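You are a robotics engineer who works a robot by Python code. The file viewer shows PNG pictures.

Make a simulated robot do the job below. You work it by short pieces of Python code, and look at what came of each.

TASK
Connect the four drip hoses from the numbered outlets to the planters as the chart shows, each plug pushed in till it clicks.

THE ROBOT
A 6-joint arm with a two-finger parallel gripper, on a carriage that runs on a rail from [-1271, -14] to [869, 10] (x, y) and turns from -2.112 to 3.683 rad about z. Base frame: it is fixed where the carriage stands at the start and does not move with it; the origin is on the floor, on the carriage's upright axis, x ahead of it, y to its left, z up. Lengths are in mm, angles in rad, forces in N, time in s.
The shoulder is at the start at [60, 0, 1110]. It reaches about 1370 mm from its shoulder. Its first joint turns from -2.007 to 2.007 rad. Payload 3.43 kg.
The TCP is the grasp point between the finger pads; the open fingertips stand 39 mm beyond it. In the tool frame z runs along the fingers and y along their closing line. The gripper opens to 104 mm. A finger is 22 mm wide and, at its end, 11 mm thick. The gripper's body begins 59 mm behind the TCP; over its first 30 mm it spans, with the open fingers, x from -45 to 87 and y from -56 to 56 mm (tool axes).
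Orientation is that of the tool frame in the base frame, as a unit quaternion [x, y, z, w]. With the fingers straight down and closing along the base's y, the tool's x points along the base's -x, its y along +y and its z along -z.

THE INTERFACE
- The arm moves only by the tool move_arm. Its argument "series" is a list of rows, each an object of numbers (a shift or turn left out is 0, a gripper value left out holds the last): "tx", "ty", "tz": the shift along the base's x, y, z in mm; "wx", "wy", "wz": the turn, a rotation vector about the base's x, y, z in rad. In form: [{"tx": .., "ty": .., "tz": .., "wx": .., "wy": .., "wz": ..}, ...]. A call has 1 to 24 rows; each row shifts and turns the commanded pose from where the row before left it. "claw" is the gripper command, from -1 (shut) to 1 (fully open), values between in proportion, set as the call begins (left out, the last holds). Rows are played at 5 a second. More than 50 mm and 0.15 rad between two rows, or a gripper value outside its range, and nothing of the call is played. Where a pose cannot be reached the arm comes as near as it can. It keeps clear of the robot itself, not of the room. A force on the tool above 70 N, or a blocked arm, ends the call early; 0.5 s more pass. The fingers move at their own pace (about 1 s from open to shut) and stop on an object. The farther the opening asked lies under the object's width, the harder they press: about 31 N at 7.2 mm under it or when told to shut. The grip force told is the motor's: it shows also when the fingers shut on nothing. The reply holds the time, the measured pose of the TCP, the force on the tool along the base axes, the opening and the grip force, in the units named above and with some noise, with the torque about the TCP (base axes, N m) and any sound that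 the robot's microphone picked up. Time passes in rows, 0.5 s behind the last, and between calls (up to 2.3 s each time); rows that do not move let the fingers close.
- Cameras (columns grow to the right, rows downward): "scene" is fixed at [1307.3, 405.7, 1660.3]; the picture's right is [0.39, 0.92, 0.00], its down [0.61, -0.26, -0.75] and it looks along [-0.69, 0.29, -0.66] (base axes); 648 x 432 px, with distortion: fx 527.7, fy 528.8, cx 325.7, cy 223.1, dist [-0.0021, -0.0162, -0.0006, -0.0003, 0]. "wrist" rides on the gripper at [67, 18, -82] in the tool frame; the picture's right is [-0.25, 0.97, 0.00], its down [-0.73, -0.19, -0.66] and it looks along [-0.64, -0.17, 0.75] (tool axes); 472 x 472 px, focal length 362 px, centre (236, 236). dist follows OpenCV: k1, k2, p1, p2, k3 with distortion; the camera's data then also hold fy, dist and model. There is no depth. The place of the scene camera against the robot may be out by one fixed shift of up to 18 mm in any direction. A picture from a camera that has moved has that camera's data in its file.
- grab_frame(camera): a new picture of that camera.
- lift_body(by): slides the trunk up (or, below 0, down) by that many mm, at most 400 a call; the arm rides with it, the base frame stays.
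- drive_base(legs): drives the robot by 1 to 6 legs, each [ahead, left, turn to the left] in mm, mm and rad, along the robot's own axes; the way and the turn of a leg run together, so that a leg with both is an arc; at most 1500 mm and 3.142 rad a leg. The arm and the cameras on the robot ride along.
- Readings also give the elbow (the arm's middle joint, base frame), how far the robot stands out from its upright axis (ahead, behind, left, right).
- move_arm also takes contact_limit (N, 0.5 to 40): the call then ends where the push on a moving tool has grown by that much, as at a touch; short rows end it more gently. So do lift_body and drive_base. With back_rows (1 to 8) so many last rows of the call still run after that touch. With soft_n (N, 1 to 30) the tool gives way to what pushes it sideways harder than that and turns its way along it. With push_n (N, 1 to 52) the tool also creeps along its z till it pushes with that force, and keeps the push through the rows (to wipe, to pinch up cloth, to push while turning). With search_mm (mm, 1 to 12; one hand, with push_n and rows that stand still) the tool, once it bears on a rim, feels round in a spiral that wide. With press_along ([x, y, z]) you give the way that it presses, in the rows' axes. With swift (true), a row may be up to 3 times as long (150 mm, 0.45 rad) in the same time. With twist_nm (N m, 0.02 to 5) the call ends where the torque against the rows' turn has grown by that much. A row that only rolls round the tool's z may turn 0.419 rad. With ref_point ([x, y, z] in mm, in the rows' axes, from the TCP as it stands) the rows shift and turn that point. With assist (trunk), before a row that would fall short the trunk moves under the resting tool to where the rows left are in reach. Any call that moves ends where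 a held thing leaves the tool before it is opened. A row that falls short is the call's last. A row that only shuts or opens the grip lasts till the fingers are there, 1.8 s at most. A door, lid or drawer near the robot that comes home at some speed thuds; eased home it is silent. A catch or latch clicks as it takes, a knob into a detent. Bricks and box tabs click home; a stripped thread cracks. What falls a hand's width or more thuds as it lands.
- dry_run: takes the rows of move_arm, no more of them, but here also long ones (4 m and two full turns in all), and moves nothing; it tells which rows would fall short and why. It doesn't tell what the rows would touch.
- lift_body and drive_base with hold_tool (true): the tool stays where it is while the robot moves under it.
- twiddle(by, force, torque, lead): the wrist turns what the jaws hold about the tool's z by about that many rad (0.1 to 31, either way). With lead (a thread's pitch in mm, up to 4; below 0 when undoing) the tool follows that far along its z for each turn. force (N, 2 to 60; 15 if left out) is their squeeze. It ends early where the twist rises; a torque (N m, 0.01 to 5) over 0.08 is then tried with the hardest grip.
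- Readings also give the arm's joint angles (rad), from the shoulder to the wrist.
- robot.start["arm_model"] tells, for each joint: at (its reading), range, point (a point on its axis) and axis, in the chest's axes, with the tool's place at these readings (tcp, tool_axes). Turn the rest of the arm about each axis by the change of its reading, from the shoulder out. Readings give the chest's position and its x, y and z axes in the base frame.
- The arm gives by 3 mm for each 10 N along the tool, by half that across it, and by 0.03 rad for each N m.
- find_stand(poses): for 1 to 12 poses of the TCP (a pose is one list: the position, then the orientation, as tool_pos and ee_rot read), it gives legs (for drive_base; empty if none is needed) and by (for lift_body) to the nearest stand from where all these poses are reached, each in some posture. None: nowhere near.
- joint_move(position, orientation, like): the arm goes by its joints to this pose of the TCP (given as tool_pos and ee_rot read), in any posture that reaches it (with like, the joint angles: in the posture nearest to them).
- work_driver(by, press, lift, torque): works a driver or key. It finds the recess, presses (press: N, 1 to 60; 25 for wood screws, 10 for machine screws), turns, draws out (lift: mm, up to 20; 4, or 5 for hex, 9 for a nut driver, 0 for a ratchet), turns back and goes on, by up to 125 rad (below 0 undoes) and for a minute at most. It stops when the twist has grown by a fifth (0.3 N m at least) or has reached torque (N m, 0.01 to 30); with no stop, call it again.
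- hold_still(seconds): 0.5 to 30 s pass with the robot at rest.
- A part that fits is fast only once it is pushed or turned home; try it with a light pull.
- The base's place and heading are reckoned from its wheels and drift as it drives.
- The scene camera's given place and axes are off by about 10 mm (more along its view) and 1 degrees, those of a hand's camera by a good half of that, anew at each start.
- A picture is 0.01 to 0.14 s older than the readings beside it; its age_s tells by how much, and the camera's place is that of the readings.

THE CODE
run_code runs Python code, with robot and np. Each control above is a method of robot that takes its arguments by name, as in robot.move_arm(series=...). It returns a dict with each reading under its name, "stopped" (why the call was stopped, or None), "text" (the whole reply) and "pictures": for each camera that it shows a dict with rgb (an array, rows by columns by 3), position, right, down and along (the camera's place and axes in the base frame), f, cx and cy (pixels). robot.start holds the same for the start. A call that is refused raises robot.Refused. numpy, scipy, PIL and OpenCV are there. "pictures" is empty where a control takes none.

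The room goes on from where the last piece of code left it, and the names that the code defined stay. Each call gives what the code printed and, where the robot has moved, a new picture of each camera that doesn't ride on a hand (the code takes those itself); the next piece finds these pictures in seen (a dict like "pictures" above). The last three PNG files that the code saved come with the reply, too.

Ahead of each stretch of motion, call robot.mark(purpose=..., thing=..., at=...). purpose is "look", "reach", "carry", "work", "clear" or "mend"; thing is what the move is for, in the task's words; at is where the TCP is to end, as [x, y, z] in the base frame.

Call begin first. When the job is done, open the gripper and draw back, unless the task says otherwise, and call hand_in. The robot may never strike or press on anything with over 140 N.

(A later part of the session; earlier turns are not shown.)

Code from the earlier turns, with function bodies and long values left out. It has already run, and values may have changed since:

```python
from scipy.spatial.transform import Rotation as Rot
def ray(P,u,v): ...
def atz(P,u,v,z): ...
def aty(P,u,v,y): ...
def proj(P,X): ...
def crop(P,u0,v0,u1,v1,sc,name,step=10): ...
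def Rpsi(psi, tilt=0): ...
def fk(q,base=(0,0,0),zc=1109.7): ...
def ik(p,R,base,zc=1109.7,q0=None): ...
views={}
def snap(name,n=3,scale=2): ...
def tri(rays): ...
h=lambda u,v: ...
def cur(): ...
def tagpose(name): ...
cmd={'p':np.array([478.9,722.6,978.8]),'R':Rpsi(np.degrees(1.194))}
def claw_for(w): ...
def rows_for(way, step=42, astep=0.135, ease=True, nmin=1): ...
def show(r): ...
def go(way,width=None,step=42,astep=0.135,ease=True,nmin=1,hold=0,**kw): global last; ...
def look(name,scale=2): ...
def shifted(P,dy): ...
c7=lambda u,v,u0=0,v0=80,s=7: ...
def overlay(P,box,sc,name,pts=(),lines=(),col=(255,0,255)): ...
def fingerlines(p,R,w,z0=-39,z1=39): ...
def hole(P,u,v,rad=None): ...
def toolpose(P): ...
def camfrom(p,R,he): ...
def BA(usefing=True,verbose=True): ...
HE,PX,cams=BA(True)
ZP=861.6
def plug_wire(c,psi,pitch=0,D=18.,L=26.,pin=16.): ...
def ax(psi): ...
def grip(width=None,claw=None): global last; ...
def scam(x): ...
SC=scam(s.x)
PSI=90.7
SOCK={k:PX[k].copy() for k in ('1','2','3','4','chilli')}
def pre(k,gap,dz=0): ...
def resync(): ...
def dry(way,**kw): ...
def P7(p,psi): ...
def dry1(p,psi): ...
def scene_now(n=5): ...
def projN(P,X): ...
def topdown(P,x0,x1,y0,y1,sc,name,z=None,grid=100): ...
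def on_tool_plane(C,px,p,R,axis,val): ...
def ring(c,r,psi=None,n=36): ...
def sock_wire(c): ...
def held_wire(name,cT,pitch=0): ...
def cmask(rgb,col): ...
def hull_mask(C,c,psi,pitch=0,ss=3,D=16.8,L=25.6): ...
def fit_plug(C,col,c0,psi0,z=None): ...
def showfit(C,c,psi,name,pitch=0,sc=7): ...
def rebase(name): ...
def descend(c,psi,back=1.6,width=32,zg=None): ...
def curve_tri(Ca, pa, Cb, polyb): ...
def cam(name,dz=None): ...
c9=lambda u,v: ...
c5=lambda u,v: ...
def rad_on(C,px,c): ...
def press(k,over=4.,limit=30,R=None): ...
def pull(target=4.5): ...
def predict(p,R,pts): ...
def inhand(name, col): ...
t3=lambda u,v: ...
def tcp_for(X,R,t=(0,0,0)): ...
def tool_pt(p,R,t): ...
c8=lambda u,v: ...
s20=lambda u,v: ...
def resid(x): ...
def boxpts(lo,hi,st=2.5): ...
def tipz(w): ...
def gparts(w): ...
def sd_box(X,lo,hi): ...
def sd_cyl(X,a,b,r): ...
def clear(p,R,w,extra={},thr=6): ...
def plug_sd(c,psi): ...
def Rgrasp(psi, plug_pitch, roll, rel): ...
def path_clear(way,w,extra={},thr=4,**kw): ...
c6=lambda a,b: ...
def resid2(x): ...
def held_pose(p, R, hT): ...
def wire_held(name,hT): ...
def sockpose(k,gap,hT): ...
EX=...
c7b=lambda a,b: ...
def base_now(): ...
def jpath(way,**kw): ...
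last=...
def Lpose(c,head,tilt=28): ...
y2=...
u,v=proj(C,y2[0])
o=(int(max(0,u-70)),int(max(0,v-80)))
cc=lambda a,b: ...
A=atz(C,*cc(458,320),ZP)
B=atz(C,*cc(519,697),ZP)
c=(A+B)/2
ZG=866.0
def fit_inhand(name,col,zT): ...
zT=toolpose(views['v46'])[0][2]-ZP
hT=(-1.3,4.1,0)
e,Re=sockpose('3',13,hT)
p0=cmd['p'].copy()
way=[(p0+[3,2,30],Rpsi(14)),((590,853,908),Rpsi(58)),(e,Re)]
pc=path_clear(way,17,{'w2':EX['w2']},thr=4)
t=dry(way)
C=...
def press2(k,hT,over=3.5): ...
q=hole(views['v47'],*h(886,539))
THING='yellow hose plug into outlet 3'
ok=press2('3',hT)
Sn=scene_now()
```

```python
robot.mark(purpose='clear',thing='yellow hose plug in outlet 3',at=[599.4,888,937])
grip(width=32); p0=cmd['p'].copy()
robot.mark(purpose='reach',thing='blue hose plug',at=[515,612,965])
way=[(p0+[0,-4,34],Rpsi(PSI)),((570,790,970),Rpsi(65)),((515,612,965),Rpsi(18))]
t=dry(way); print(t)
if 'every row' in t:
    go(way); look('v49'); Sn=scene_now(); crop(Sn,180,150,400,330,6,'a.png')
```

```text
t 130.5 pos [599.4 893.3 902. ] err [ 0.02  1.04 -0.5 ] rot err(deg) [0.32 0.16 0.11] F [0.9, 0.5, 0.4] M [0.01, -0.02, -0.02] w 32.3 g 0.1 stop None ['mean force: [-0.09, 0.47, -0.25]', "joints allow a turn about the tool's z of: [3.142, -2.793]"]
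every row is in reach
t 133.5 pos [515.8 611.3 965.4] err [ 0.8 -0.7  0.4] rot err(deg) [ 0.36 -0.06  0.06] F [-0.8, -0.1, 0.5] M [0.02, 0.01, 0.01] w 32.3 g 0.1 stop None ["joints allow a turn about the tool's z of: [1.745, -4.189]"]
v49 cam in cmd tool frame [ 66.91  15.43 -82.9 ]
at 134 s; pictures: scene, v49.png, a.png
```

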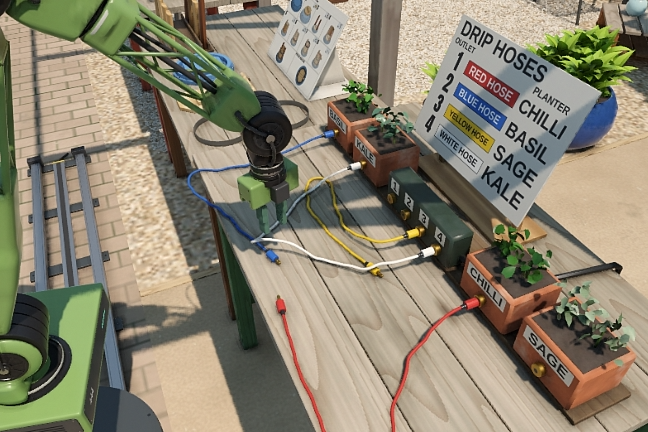

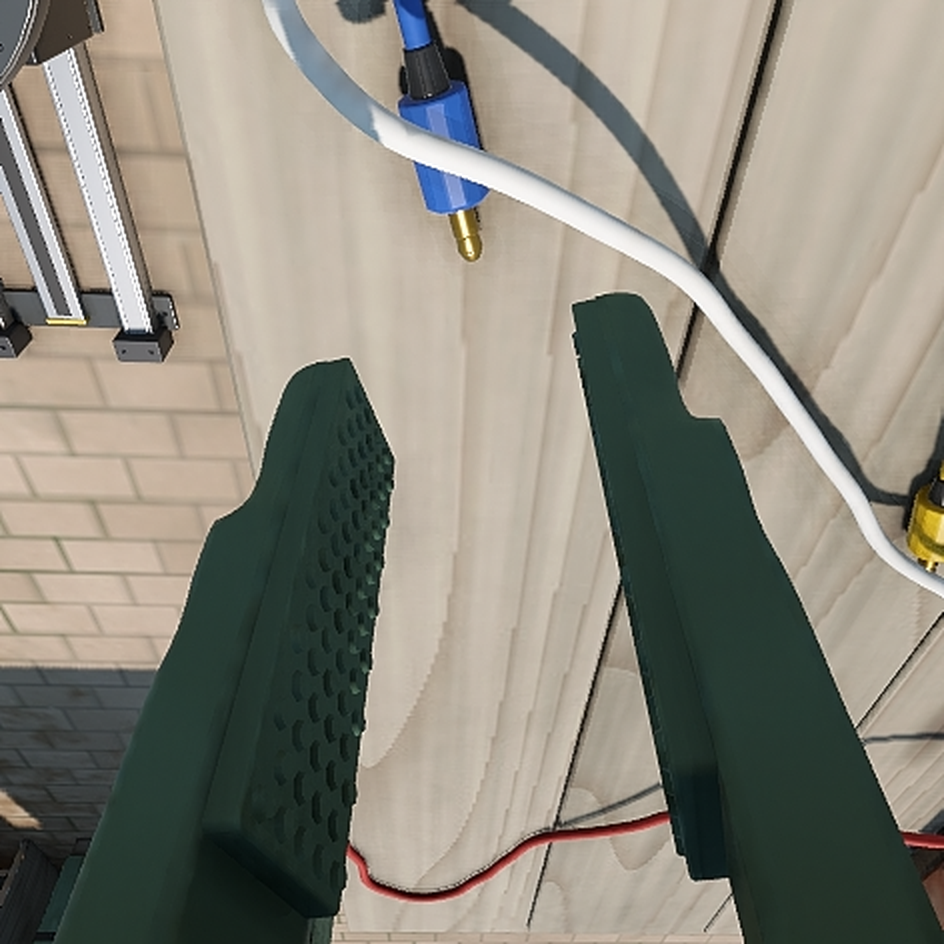

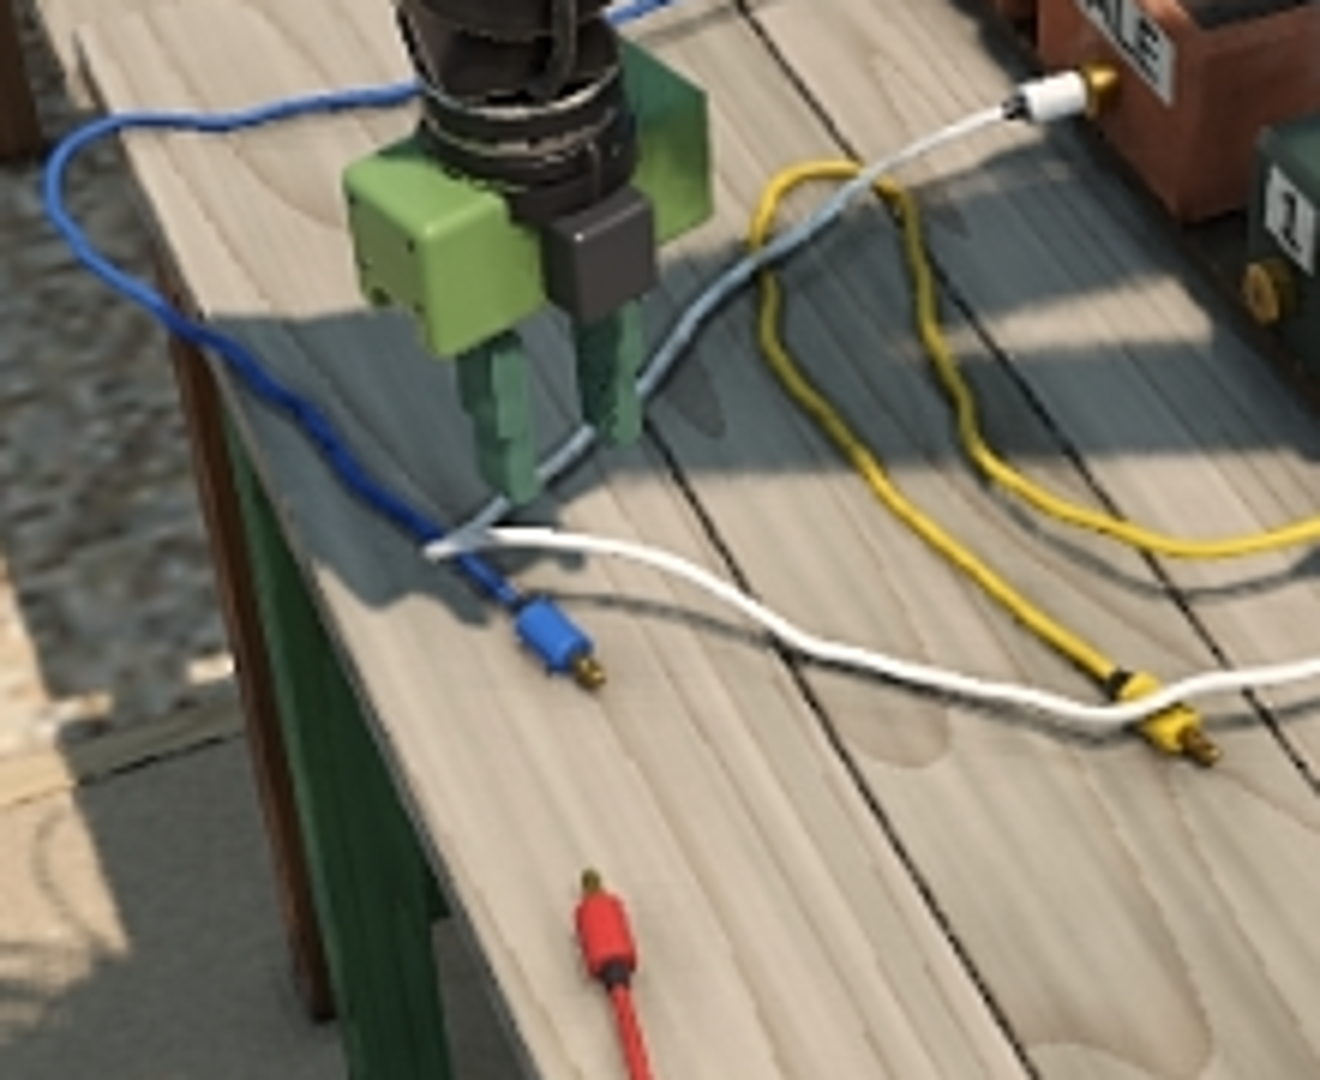

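```python
C49=cam('v49'); s6=lambda a,b:(180+a/6-.5,150+b/6-.5)
sp=[s6(*p) for p in [(428,550),(470,540),(520,536),(600,545),(680,568),(740,605),(800,642),(900,670),(1000,692),(1100,716),(1150,703),(1200,682),(1320,670)]]
arch=[]
for p in [(283,5),(315,65),(380,125),(450,160),(540,195),(620,238),(690,280),(770,380),(850,490),(890,555),(940,588)]:
    X,e_=curve_tri(C49,h(*p),SC,sp); arch.append(X); print(p,X,e_)
print('w1 leg',[atz(SC,*s6(*p),z) for p,z in [((590,432),857),((500,505),860),((455,535),868),((428,550),885)]])
A=atz(C49,*h(433,97),ZP); B=atz(C49,*h(457,200),ZP); print('b1',(A+B)/2,np.linalg.norm(A-B),np.degrees(np.arctan2(*(B-A)[[1,0]])))
overlay(C49,(170,0,280,140),8,'a.png',lines=plug_wire(np.array([509.2,604.,ZP]),17.9,D=16.6,L=25.5))
print('edge',atz(C49,*h(160,20),853),atz(C49,*h(245,440),853))
```

```text
(283, 5) [476.34 573.42 887.13] 0.1
(315, 65) [484.55 579.78 894.44] 0.04
(380, 125) [493.15 592.12 899.33] 0.05
(450, 160) [499.1  605.71 898.87] 0.19
(540, 195) [506.46 624.77 895.08] 0.07
(620, 238) [517.79 644.97 888.19] 0.03
(690, 280) [535.48 669.76 870.91] 0.07
(770, 380) [570.75 705.41 862.9 ] 0.13
(850, 490) [611.17 745.2  866.72] 0.03
(890, 555) [634.73 766.17 874.23] 0.05
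(940, 588) [642.12 783.85 882.53] 0.12
w1 leg [array([404.01, 653.43, 857.  ]), array([433.71, 607.6 , 860.  ]), array([451.58, 585.2 , 868.  ]), array([473.67, 569.95, 885.  ])]
b1 [508.96 604.37 861.6 ] 24.760830730802745 15.348520689103534
edge [486.07 537.81 853.  ] [609.78 538.35 853.  ]
at 134 s; pictures: a.png
```

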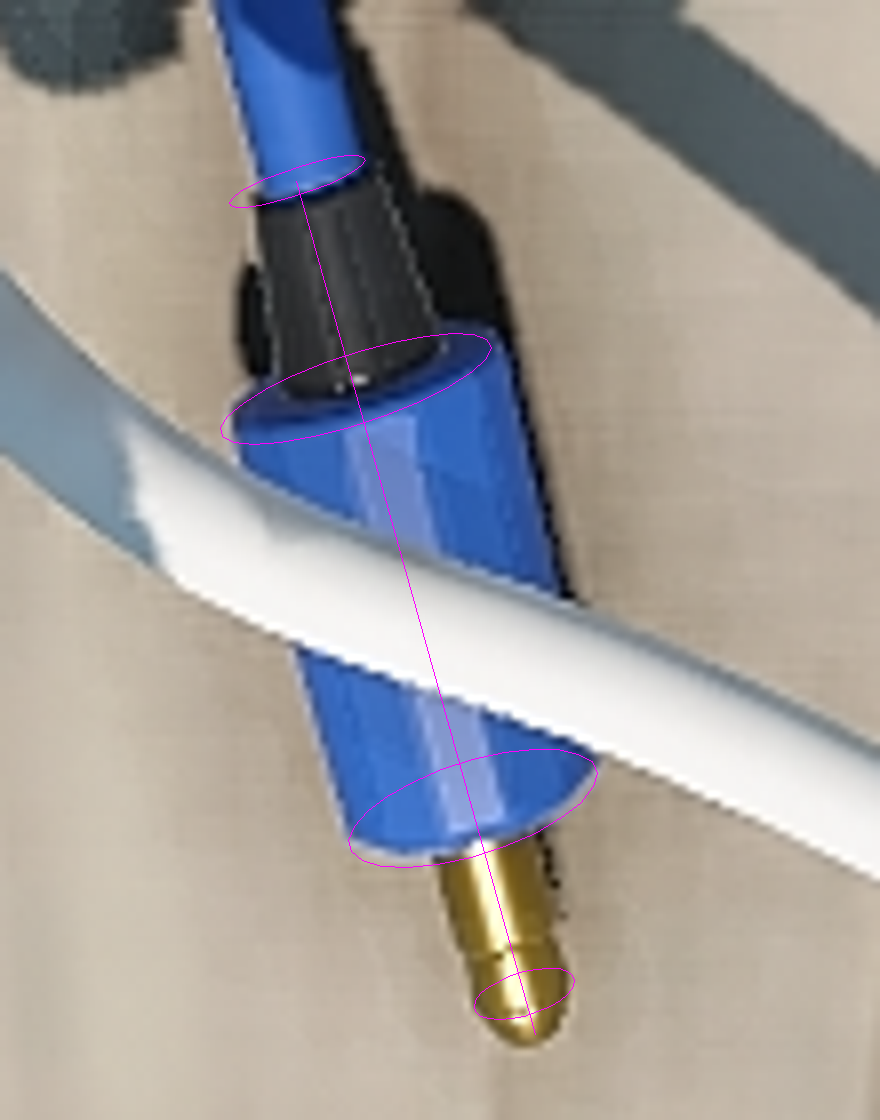

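```python
rebase('v49'); cb=np.array([509.,604.5,0]); hb=17.3; Rb=Rpsi(hb); a=ax(hb); ZG=866.2
g0=cb-1.3*a+[0,0,ZG]
robot.mark(purpose='reach',thing='blue hose plug',at=list(map(float,g0)))
way=[(g0+41*a+[0,0,52],Rb),(g0+41*a+[0,0,16],Rb),(g0+30*a+[0,0,4],Rb),(g0+6*a+[0,0,2.5],Rb),(g0,Rb)]
go(way,width=30,step=16); look('v50'); Sn=scene_now(); crop(Sn,200,190,340,310,8,'a.png')
```

```text
rebase [ 0.8  -1.06  0.69]
t 135.9 pos [509.3 603.4 866.5] err [ 1.54 -0.71  0.3 ] rot err(deg) [ 0.13 -0.1   0.19] F [1.0, 0.1, 4.1] M [-0.13, 0.02, 0.07] w 29.8 g 0.0 stop None ["joints allow a turn about the tool's z of: [1.745, -4.189]"]
v50 cam in cmd tool frame [ 66.37  16.78 -81.7 ]
at 136 s; pictures: scene, v50.png, a.png
```

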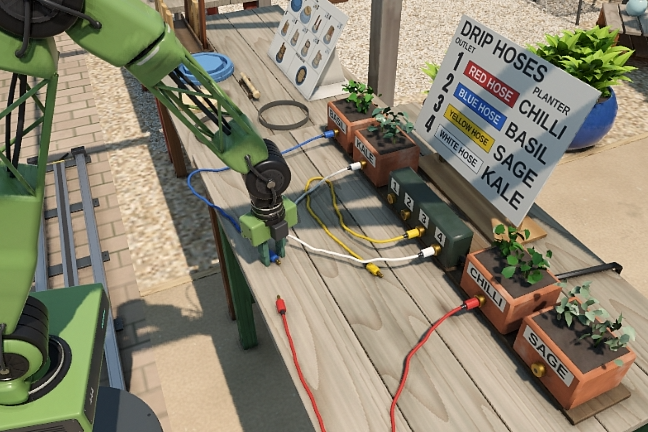

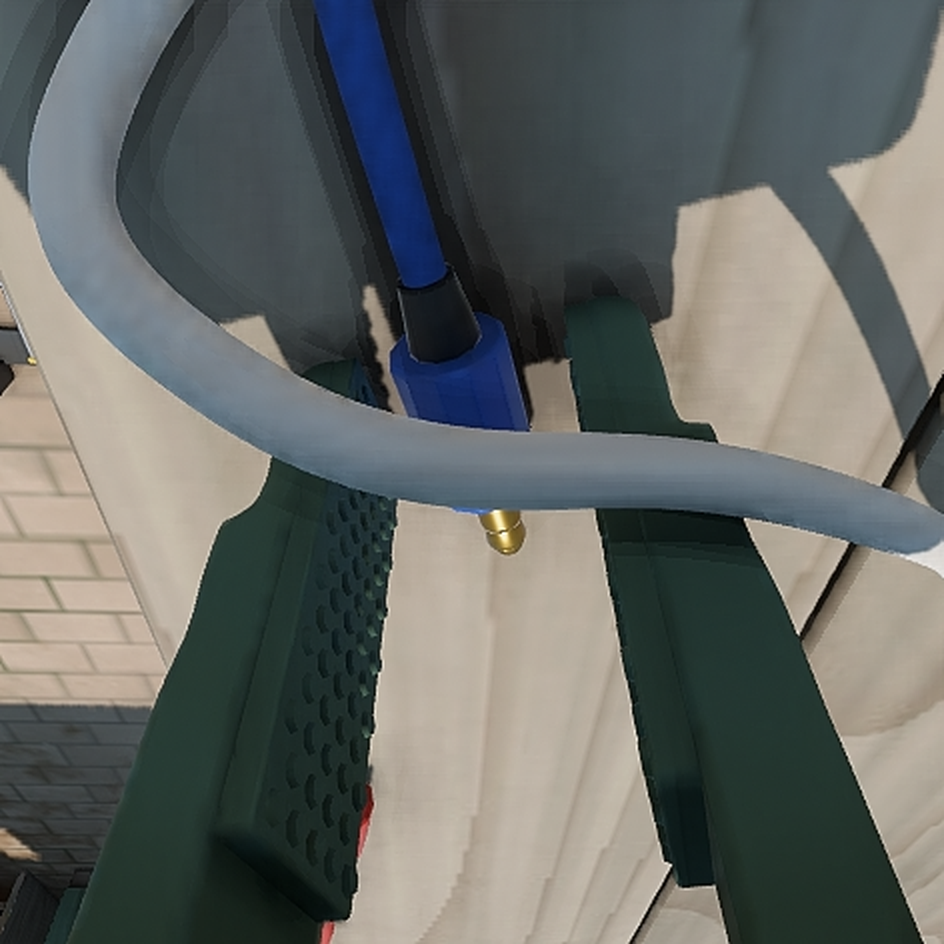

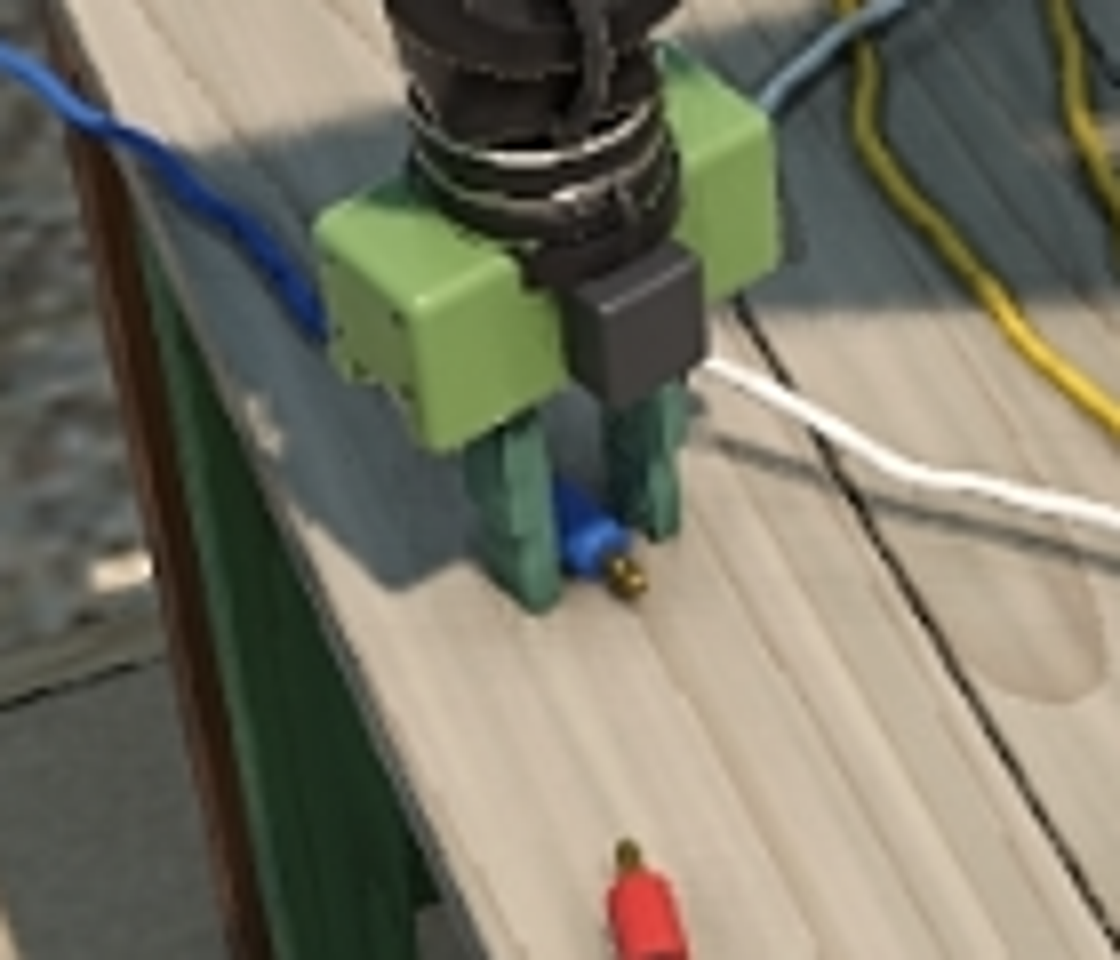

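```python
grip(claw=-1); look('v51'); assert 15.5<last['width']<18.5
zTb=toolpose(views['v51'])[0][2]-ZP; print(zTb)
robot.mark(purpose='carry',thing='blue hose plug to outlet 2',at=[538,864,902])
p0=cmd['p'].copy()
way=[(p0+[14,-4,4],Rpsi(14)),((526,560,871),Rpsi(6)),((524,520,873),Rpsi(-2))]
t=dry(way,step=22); print(t)
if 'every row' in t:
    go(way,step=22); look('v52'); Sn=scene_now(); crop(Sn,170,160,340,310,7,'a.png')
```

```text
t 136.6 pos [508.1 605.4 865.1] err [ 0.34  1.29 -1.1 ] rot err(deg) [ 0.13 -0.1  -0.16] F [0.4, 0.5, -0.5] M [0.0, -0.02, -0.02] w 16.8 g 30.3 stop None ['mean force: [1.05, 0.14, 1.08]', "joints allow a turn about the tool's z of: [1.745, -4.189]"]
v51 cam in cmd tool frame [ 67.03  18.03 -80.6 ]
3.4301439820271753
every row is in reach
t 138.3 pos [524.  520.5 871.2] err [ 0.   0.5 -1.8] rot err(deg) [ 0.11 -0.23 -0.06] F [0.2, -0.3, 0.8] M [0.02, -0.02, 0.01] w 16.8 g 30.6 stop None ["joints allow a turn about the tool's z of: [1.396, -4.538]"]
v52 cam in cmd tool frame [ 67.64  17.15 -80.  ]
at 138 s; pictures: scene, v51.png, v52.png, a.png
```

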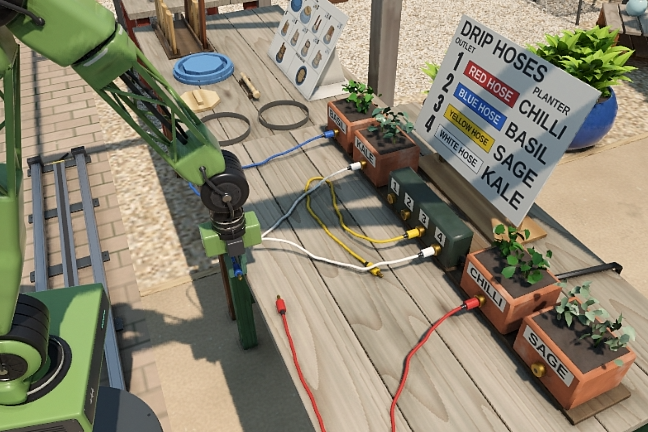

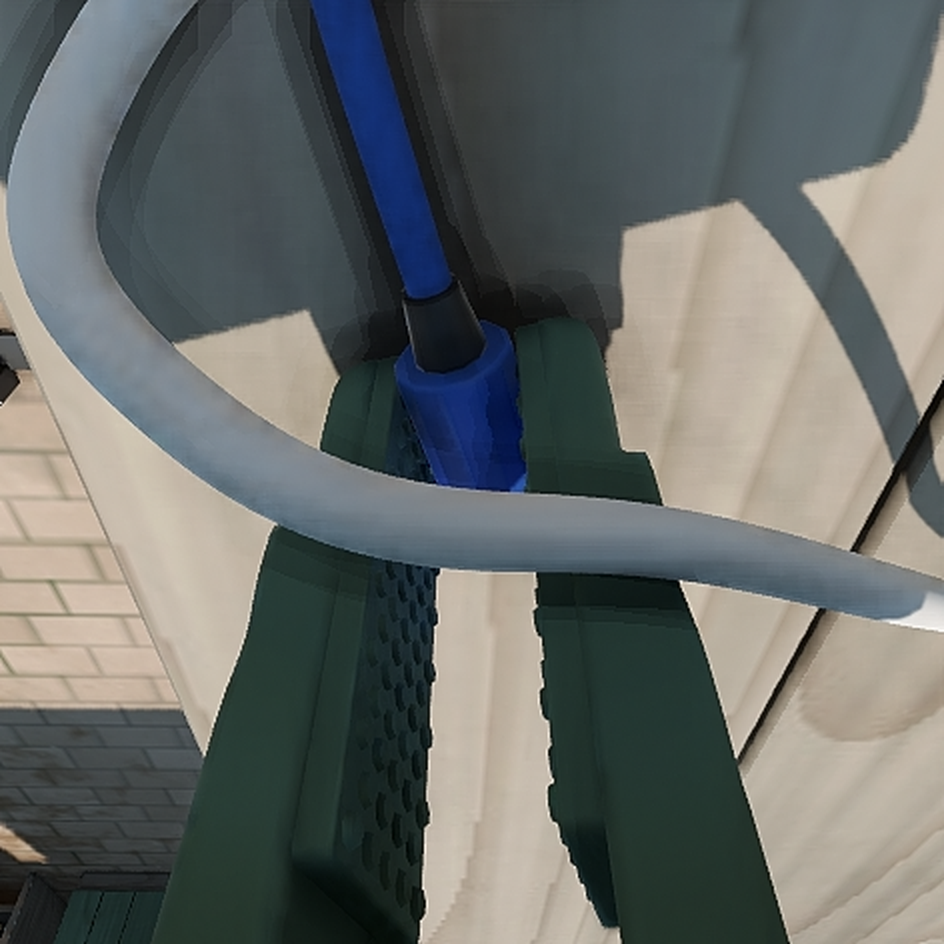

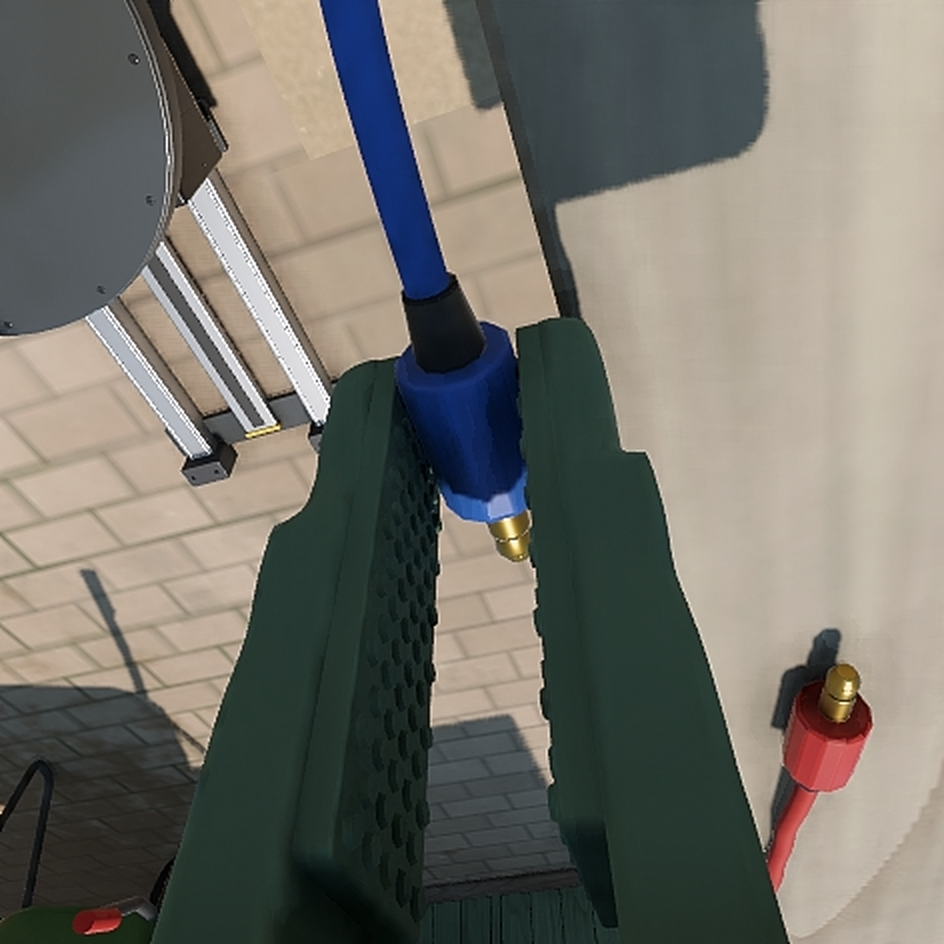

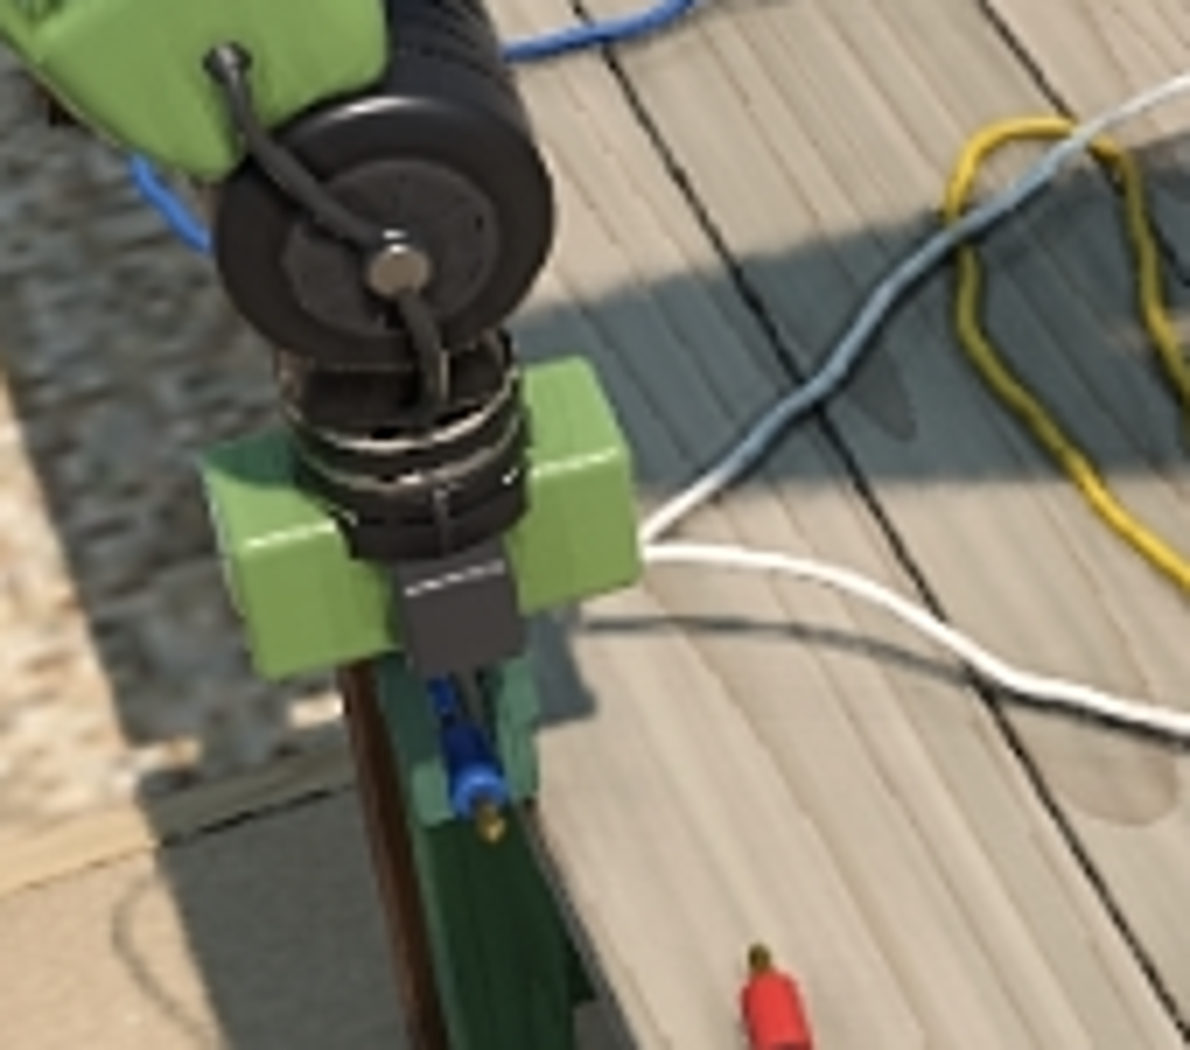

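```python
hT=(fit_inhand('v52','blue',3.6),3.6,0); print(hT); SOCK['2']=np.array([537.2,906.5,898.0])
e,Re=sockpose('2',13,hT); p0=cmd['p'].copy()
robot.mark(purpose='carry',thing='blue hose plug to outlet 2',at=list(map(float,e)))
way=[(p0+[-6,2,65],Rpsi(0)),((515,590,990),Rpsi(14)),((528,730,980),Rpsi(50)),((537,830,925),Rpsi(83)),(e,Re)]
t=dry(way,step=36); print(t)
if 'every row' in t:
    go(way,step=36,hold=1); look('v53'); Sn=scene_now(); topdown(Sn,0,1100,430,1000,1.4,'a.png')
    C=cam('v53'); overlay(C,(185,140,320,350),5,'b.png',lines=wire_held('v53',hT)+sock_wire(SOCK['2']))
```

```text
(np.float64(-0.25), 3.6, 0)
every row is in reach
t 142.0 pos [536.8 862.3 901.8] err [-0.92 -1.95  0.2 ] rot err(deg) [0.32 0.16 0.11] F [0.6, -0.4, 0.1] M [0.02, 0.03, -0.04] w 16.8 g 31.1 stop None ["joints allow a turn about the tool's z of: [2.967, -2.793]"]
v53 cam in cmd tool frame [ 68.35  17.45 -82.  ]
at 142 s; pictures: scene, v53.png, a.png, b.png
```

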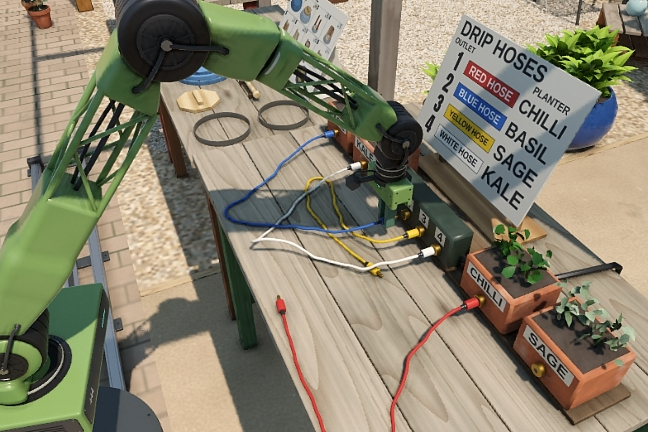

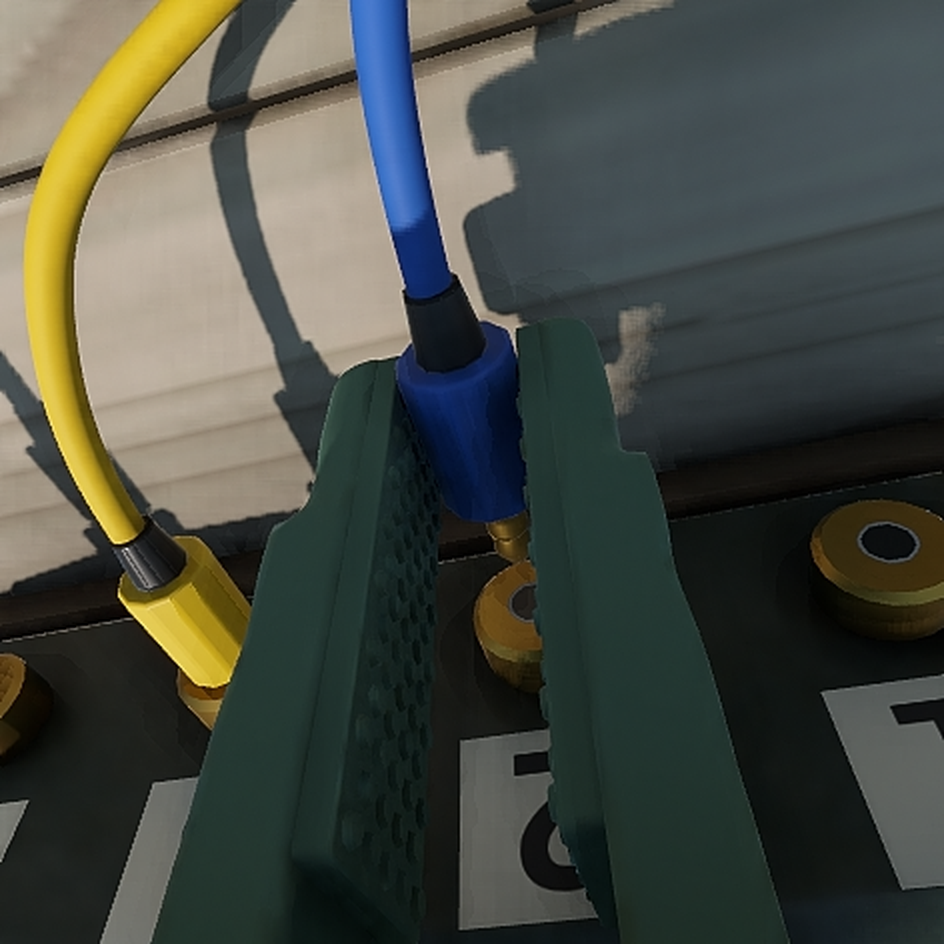

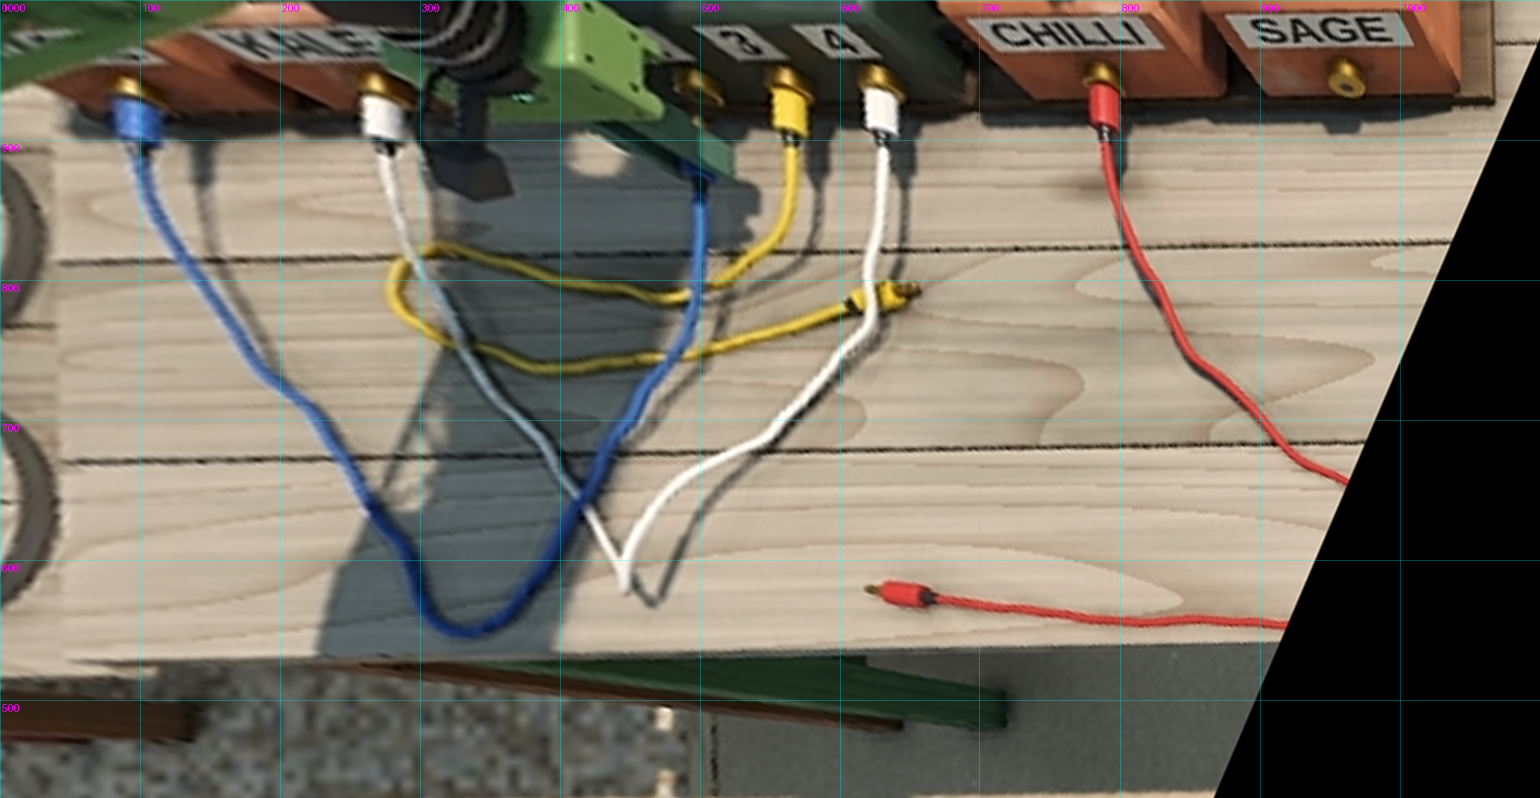

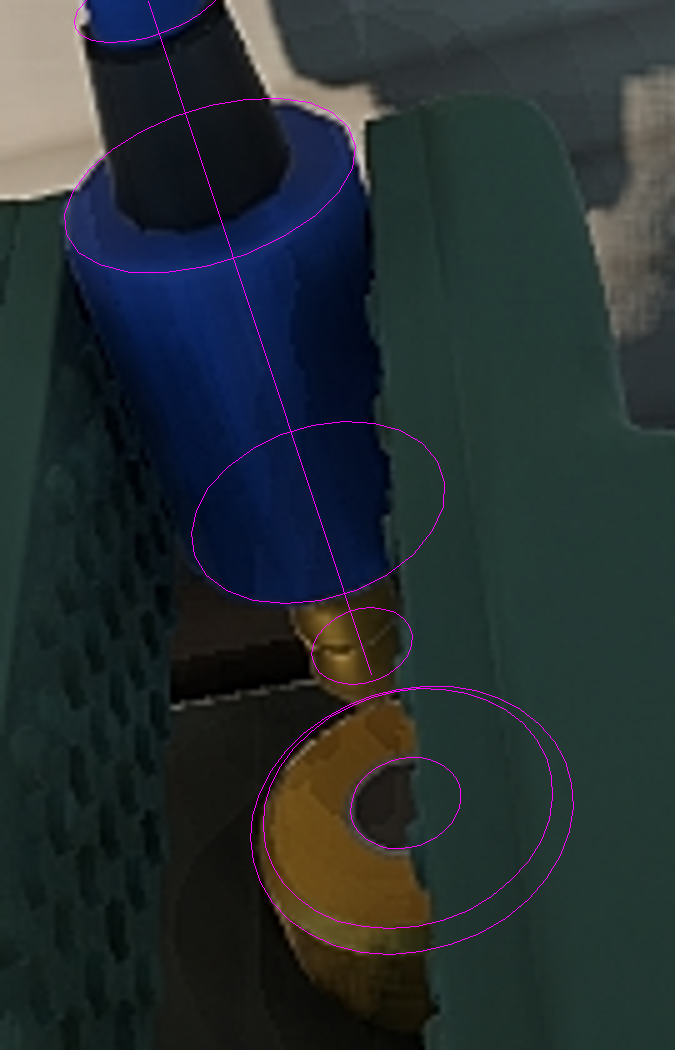

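```python
import inspect
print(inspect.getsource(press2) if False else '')
rebase('v53'); THING='blue hose plug into outlet 2'
ok=press2('2',hT)
print(ok)
print(last['text'][:1200])
```

```text
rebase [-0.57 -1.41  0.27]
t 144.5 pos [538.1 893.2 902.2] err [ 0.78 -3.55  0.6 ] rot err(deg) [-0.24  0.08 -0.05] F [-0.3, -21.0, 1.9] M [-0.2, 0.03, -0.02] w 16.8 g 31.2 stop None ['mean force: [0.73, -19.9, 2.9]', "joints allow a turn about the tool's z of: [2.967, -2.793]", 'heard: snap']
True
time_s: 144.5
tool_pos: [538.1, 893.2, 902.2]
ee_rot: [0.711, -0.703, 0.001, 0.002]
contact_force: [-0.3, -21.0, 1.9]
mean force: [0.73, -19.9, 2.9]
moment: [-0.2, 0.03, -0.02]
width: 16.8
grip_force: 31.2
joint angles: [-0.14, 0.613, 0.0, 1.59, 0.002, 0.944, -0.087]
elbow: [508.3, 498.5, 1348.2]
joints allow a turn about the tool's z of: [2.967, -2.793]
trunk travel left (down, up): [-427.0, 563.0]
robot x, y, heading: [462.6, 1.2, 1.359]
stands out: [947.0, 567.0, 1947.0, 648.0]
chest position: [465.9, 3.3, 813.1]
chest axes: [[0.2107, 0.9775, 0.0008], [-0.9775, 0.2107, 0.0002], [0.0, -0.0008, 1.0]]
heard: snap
at 145 s; pictures: scene
```

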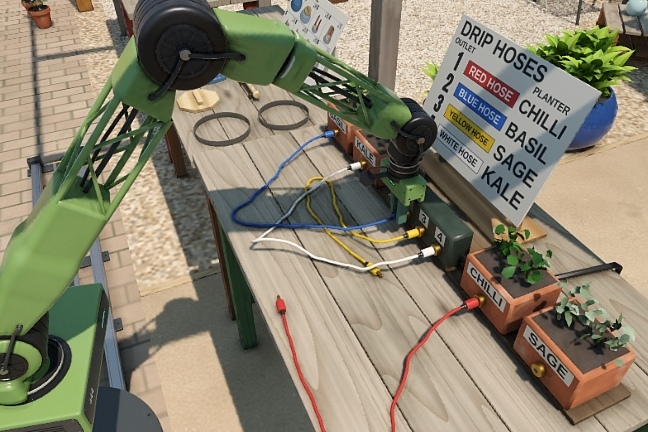

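```python
robot.mark(purpose='work',thing='blue hose plug in outlet 2: light pull check',at=[float(v) for v in cmd['p']])
r=pull(4.5)
print(r)
print(cmd)
look('v54')
```

```text
t 145.6 pos [538.1 892.8 901.8] err [0.69 3.86 0.2 ] rot err(deg) [ 0.73  0.09 -0.05] F [0.2, 8.3, 3.9] M [0.19, 0.01, -0.04] w 16.8 g 30.6 stop None ['mean force: [-0.16, 8.34, 3.87]', "joints allow a turn about the tool's z of: [2.967, -2.793]"]
8.3
{'p': array([537.41, 888.94, 901.6 ]), 'R': Rotation.from_matrix(array([[ 0.01, -1.  ,  0.  ],
                            [-1.  , -0.01,  0.  ],
                            [-0.  ,  0.  , -1.  ]]))}
v54 cam in cmd tool frame [ 63.35  16.19 -81.1 ]
at 146 s; pictures: scene, v54.png
```

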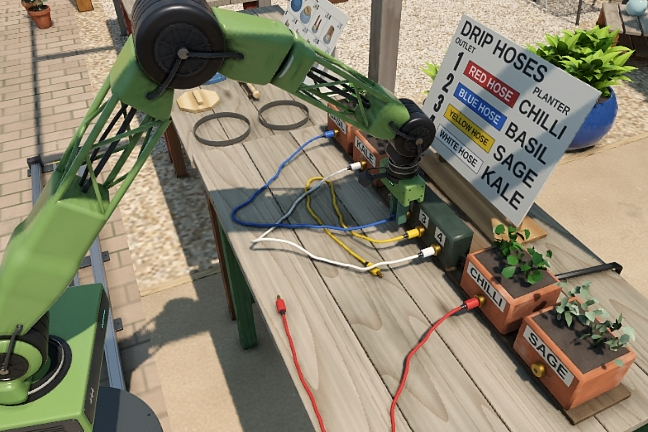

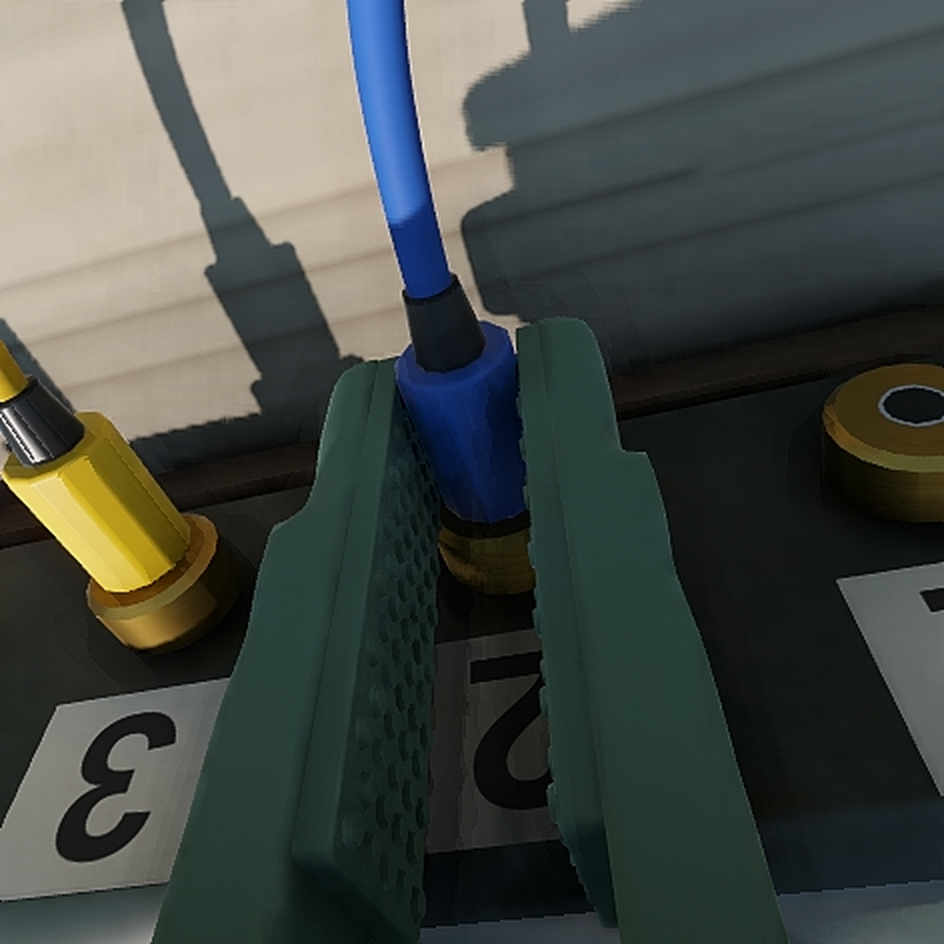

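```python
p=cmd['p'].copy(); R=cmd['R']
robot.mark(purpose='clear',thing='blue hose plug in outlet 2',at=[float(p[0]),float(p[1]),float(p[2]+34)])
grip(width=32)
go([(p+np.array([0,0,34.]),R)])
look('v55')
Sn=scene_now()
topdown(Sn,440,760,640,940,3,'td.png')
```

```text
t 146.6 pos [538.2 892.8 901.9] err [0.79 3.86 0.3 ] rot err(deg) [ 0.73  0.09 -0.05] F [-0.1, -0.1, -0.2] M [0.0, -0.03, 0.0] w 31.4 g 0.1 stop None ['mean force: [-0.79, 0.13, 0.06]', "joints allow a turn about the tool's z of: [2.967, -2.793]"]
t 147.3 pos [538.8 889.5 935.2] err [ 1.39  0.56 -0.4 ] rot err(deg) [0.16 0.33 0.11] F [-0.3, 0.0, -0.3] M [0.0, 0.01, 0.0] w 31.4 g 0.0 stop None ["joints allow a turn about the tool's z of: [2.967, -2.793]"]
v55 cam in cmd tool frame [ 65.97  14.22 -82.  ]
at 147 s; pictures: scene, v55.png, td.png
```

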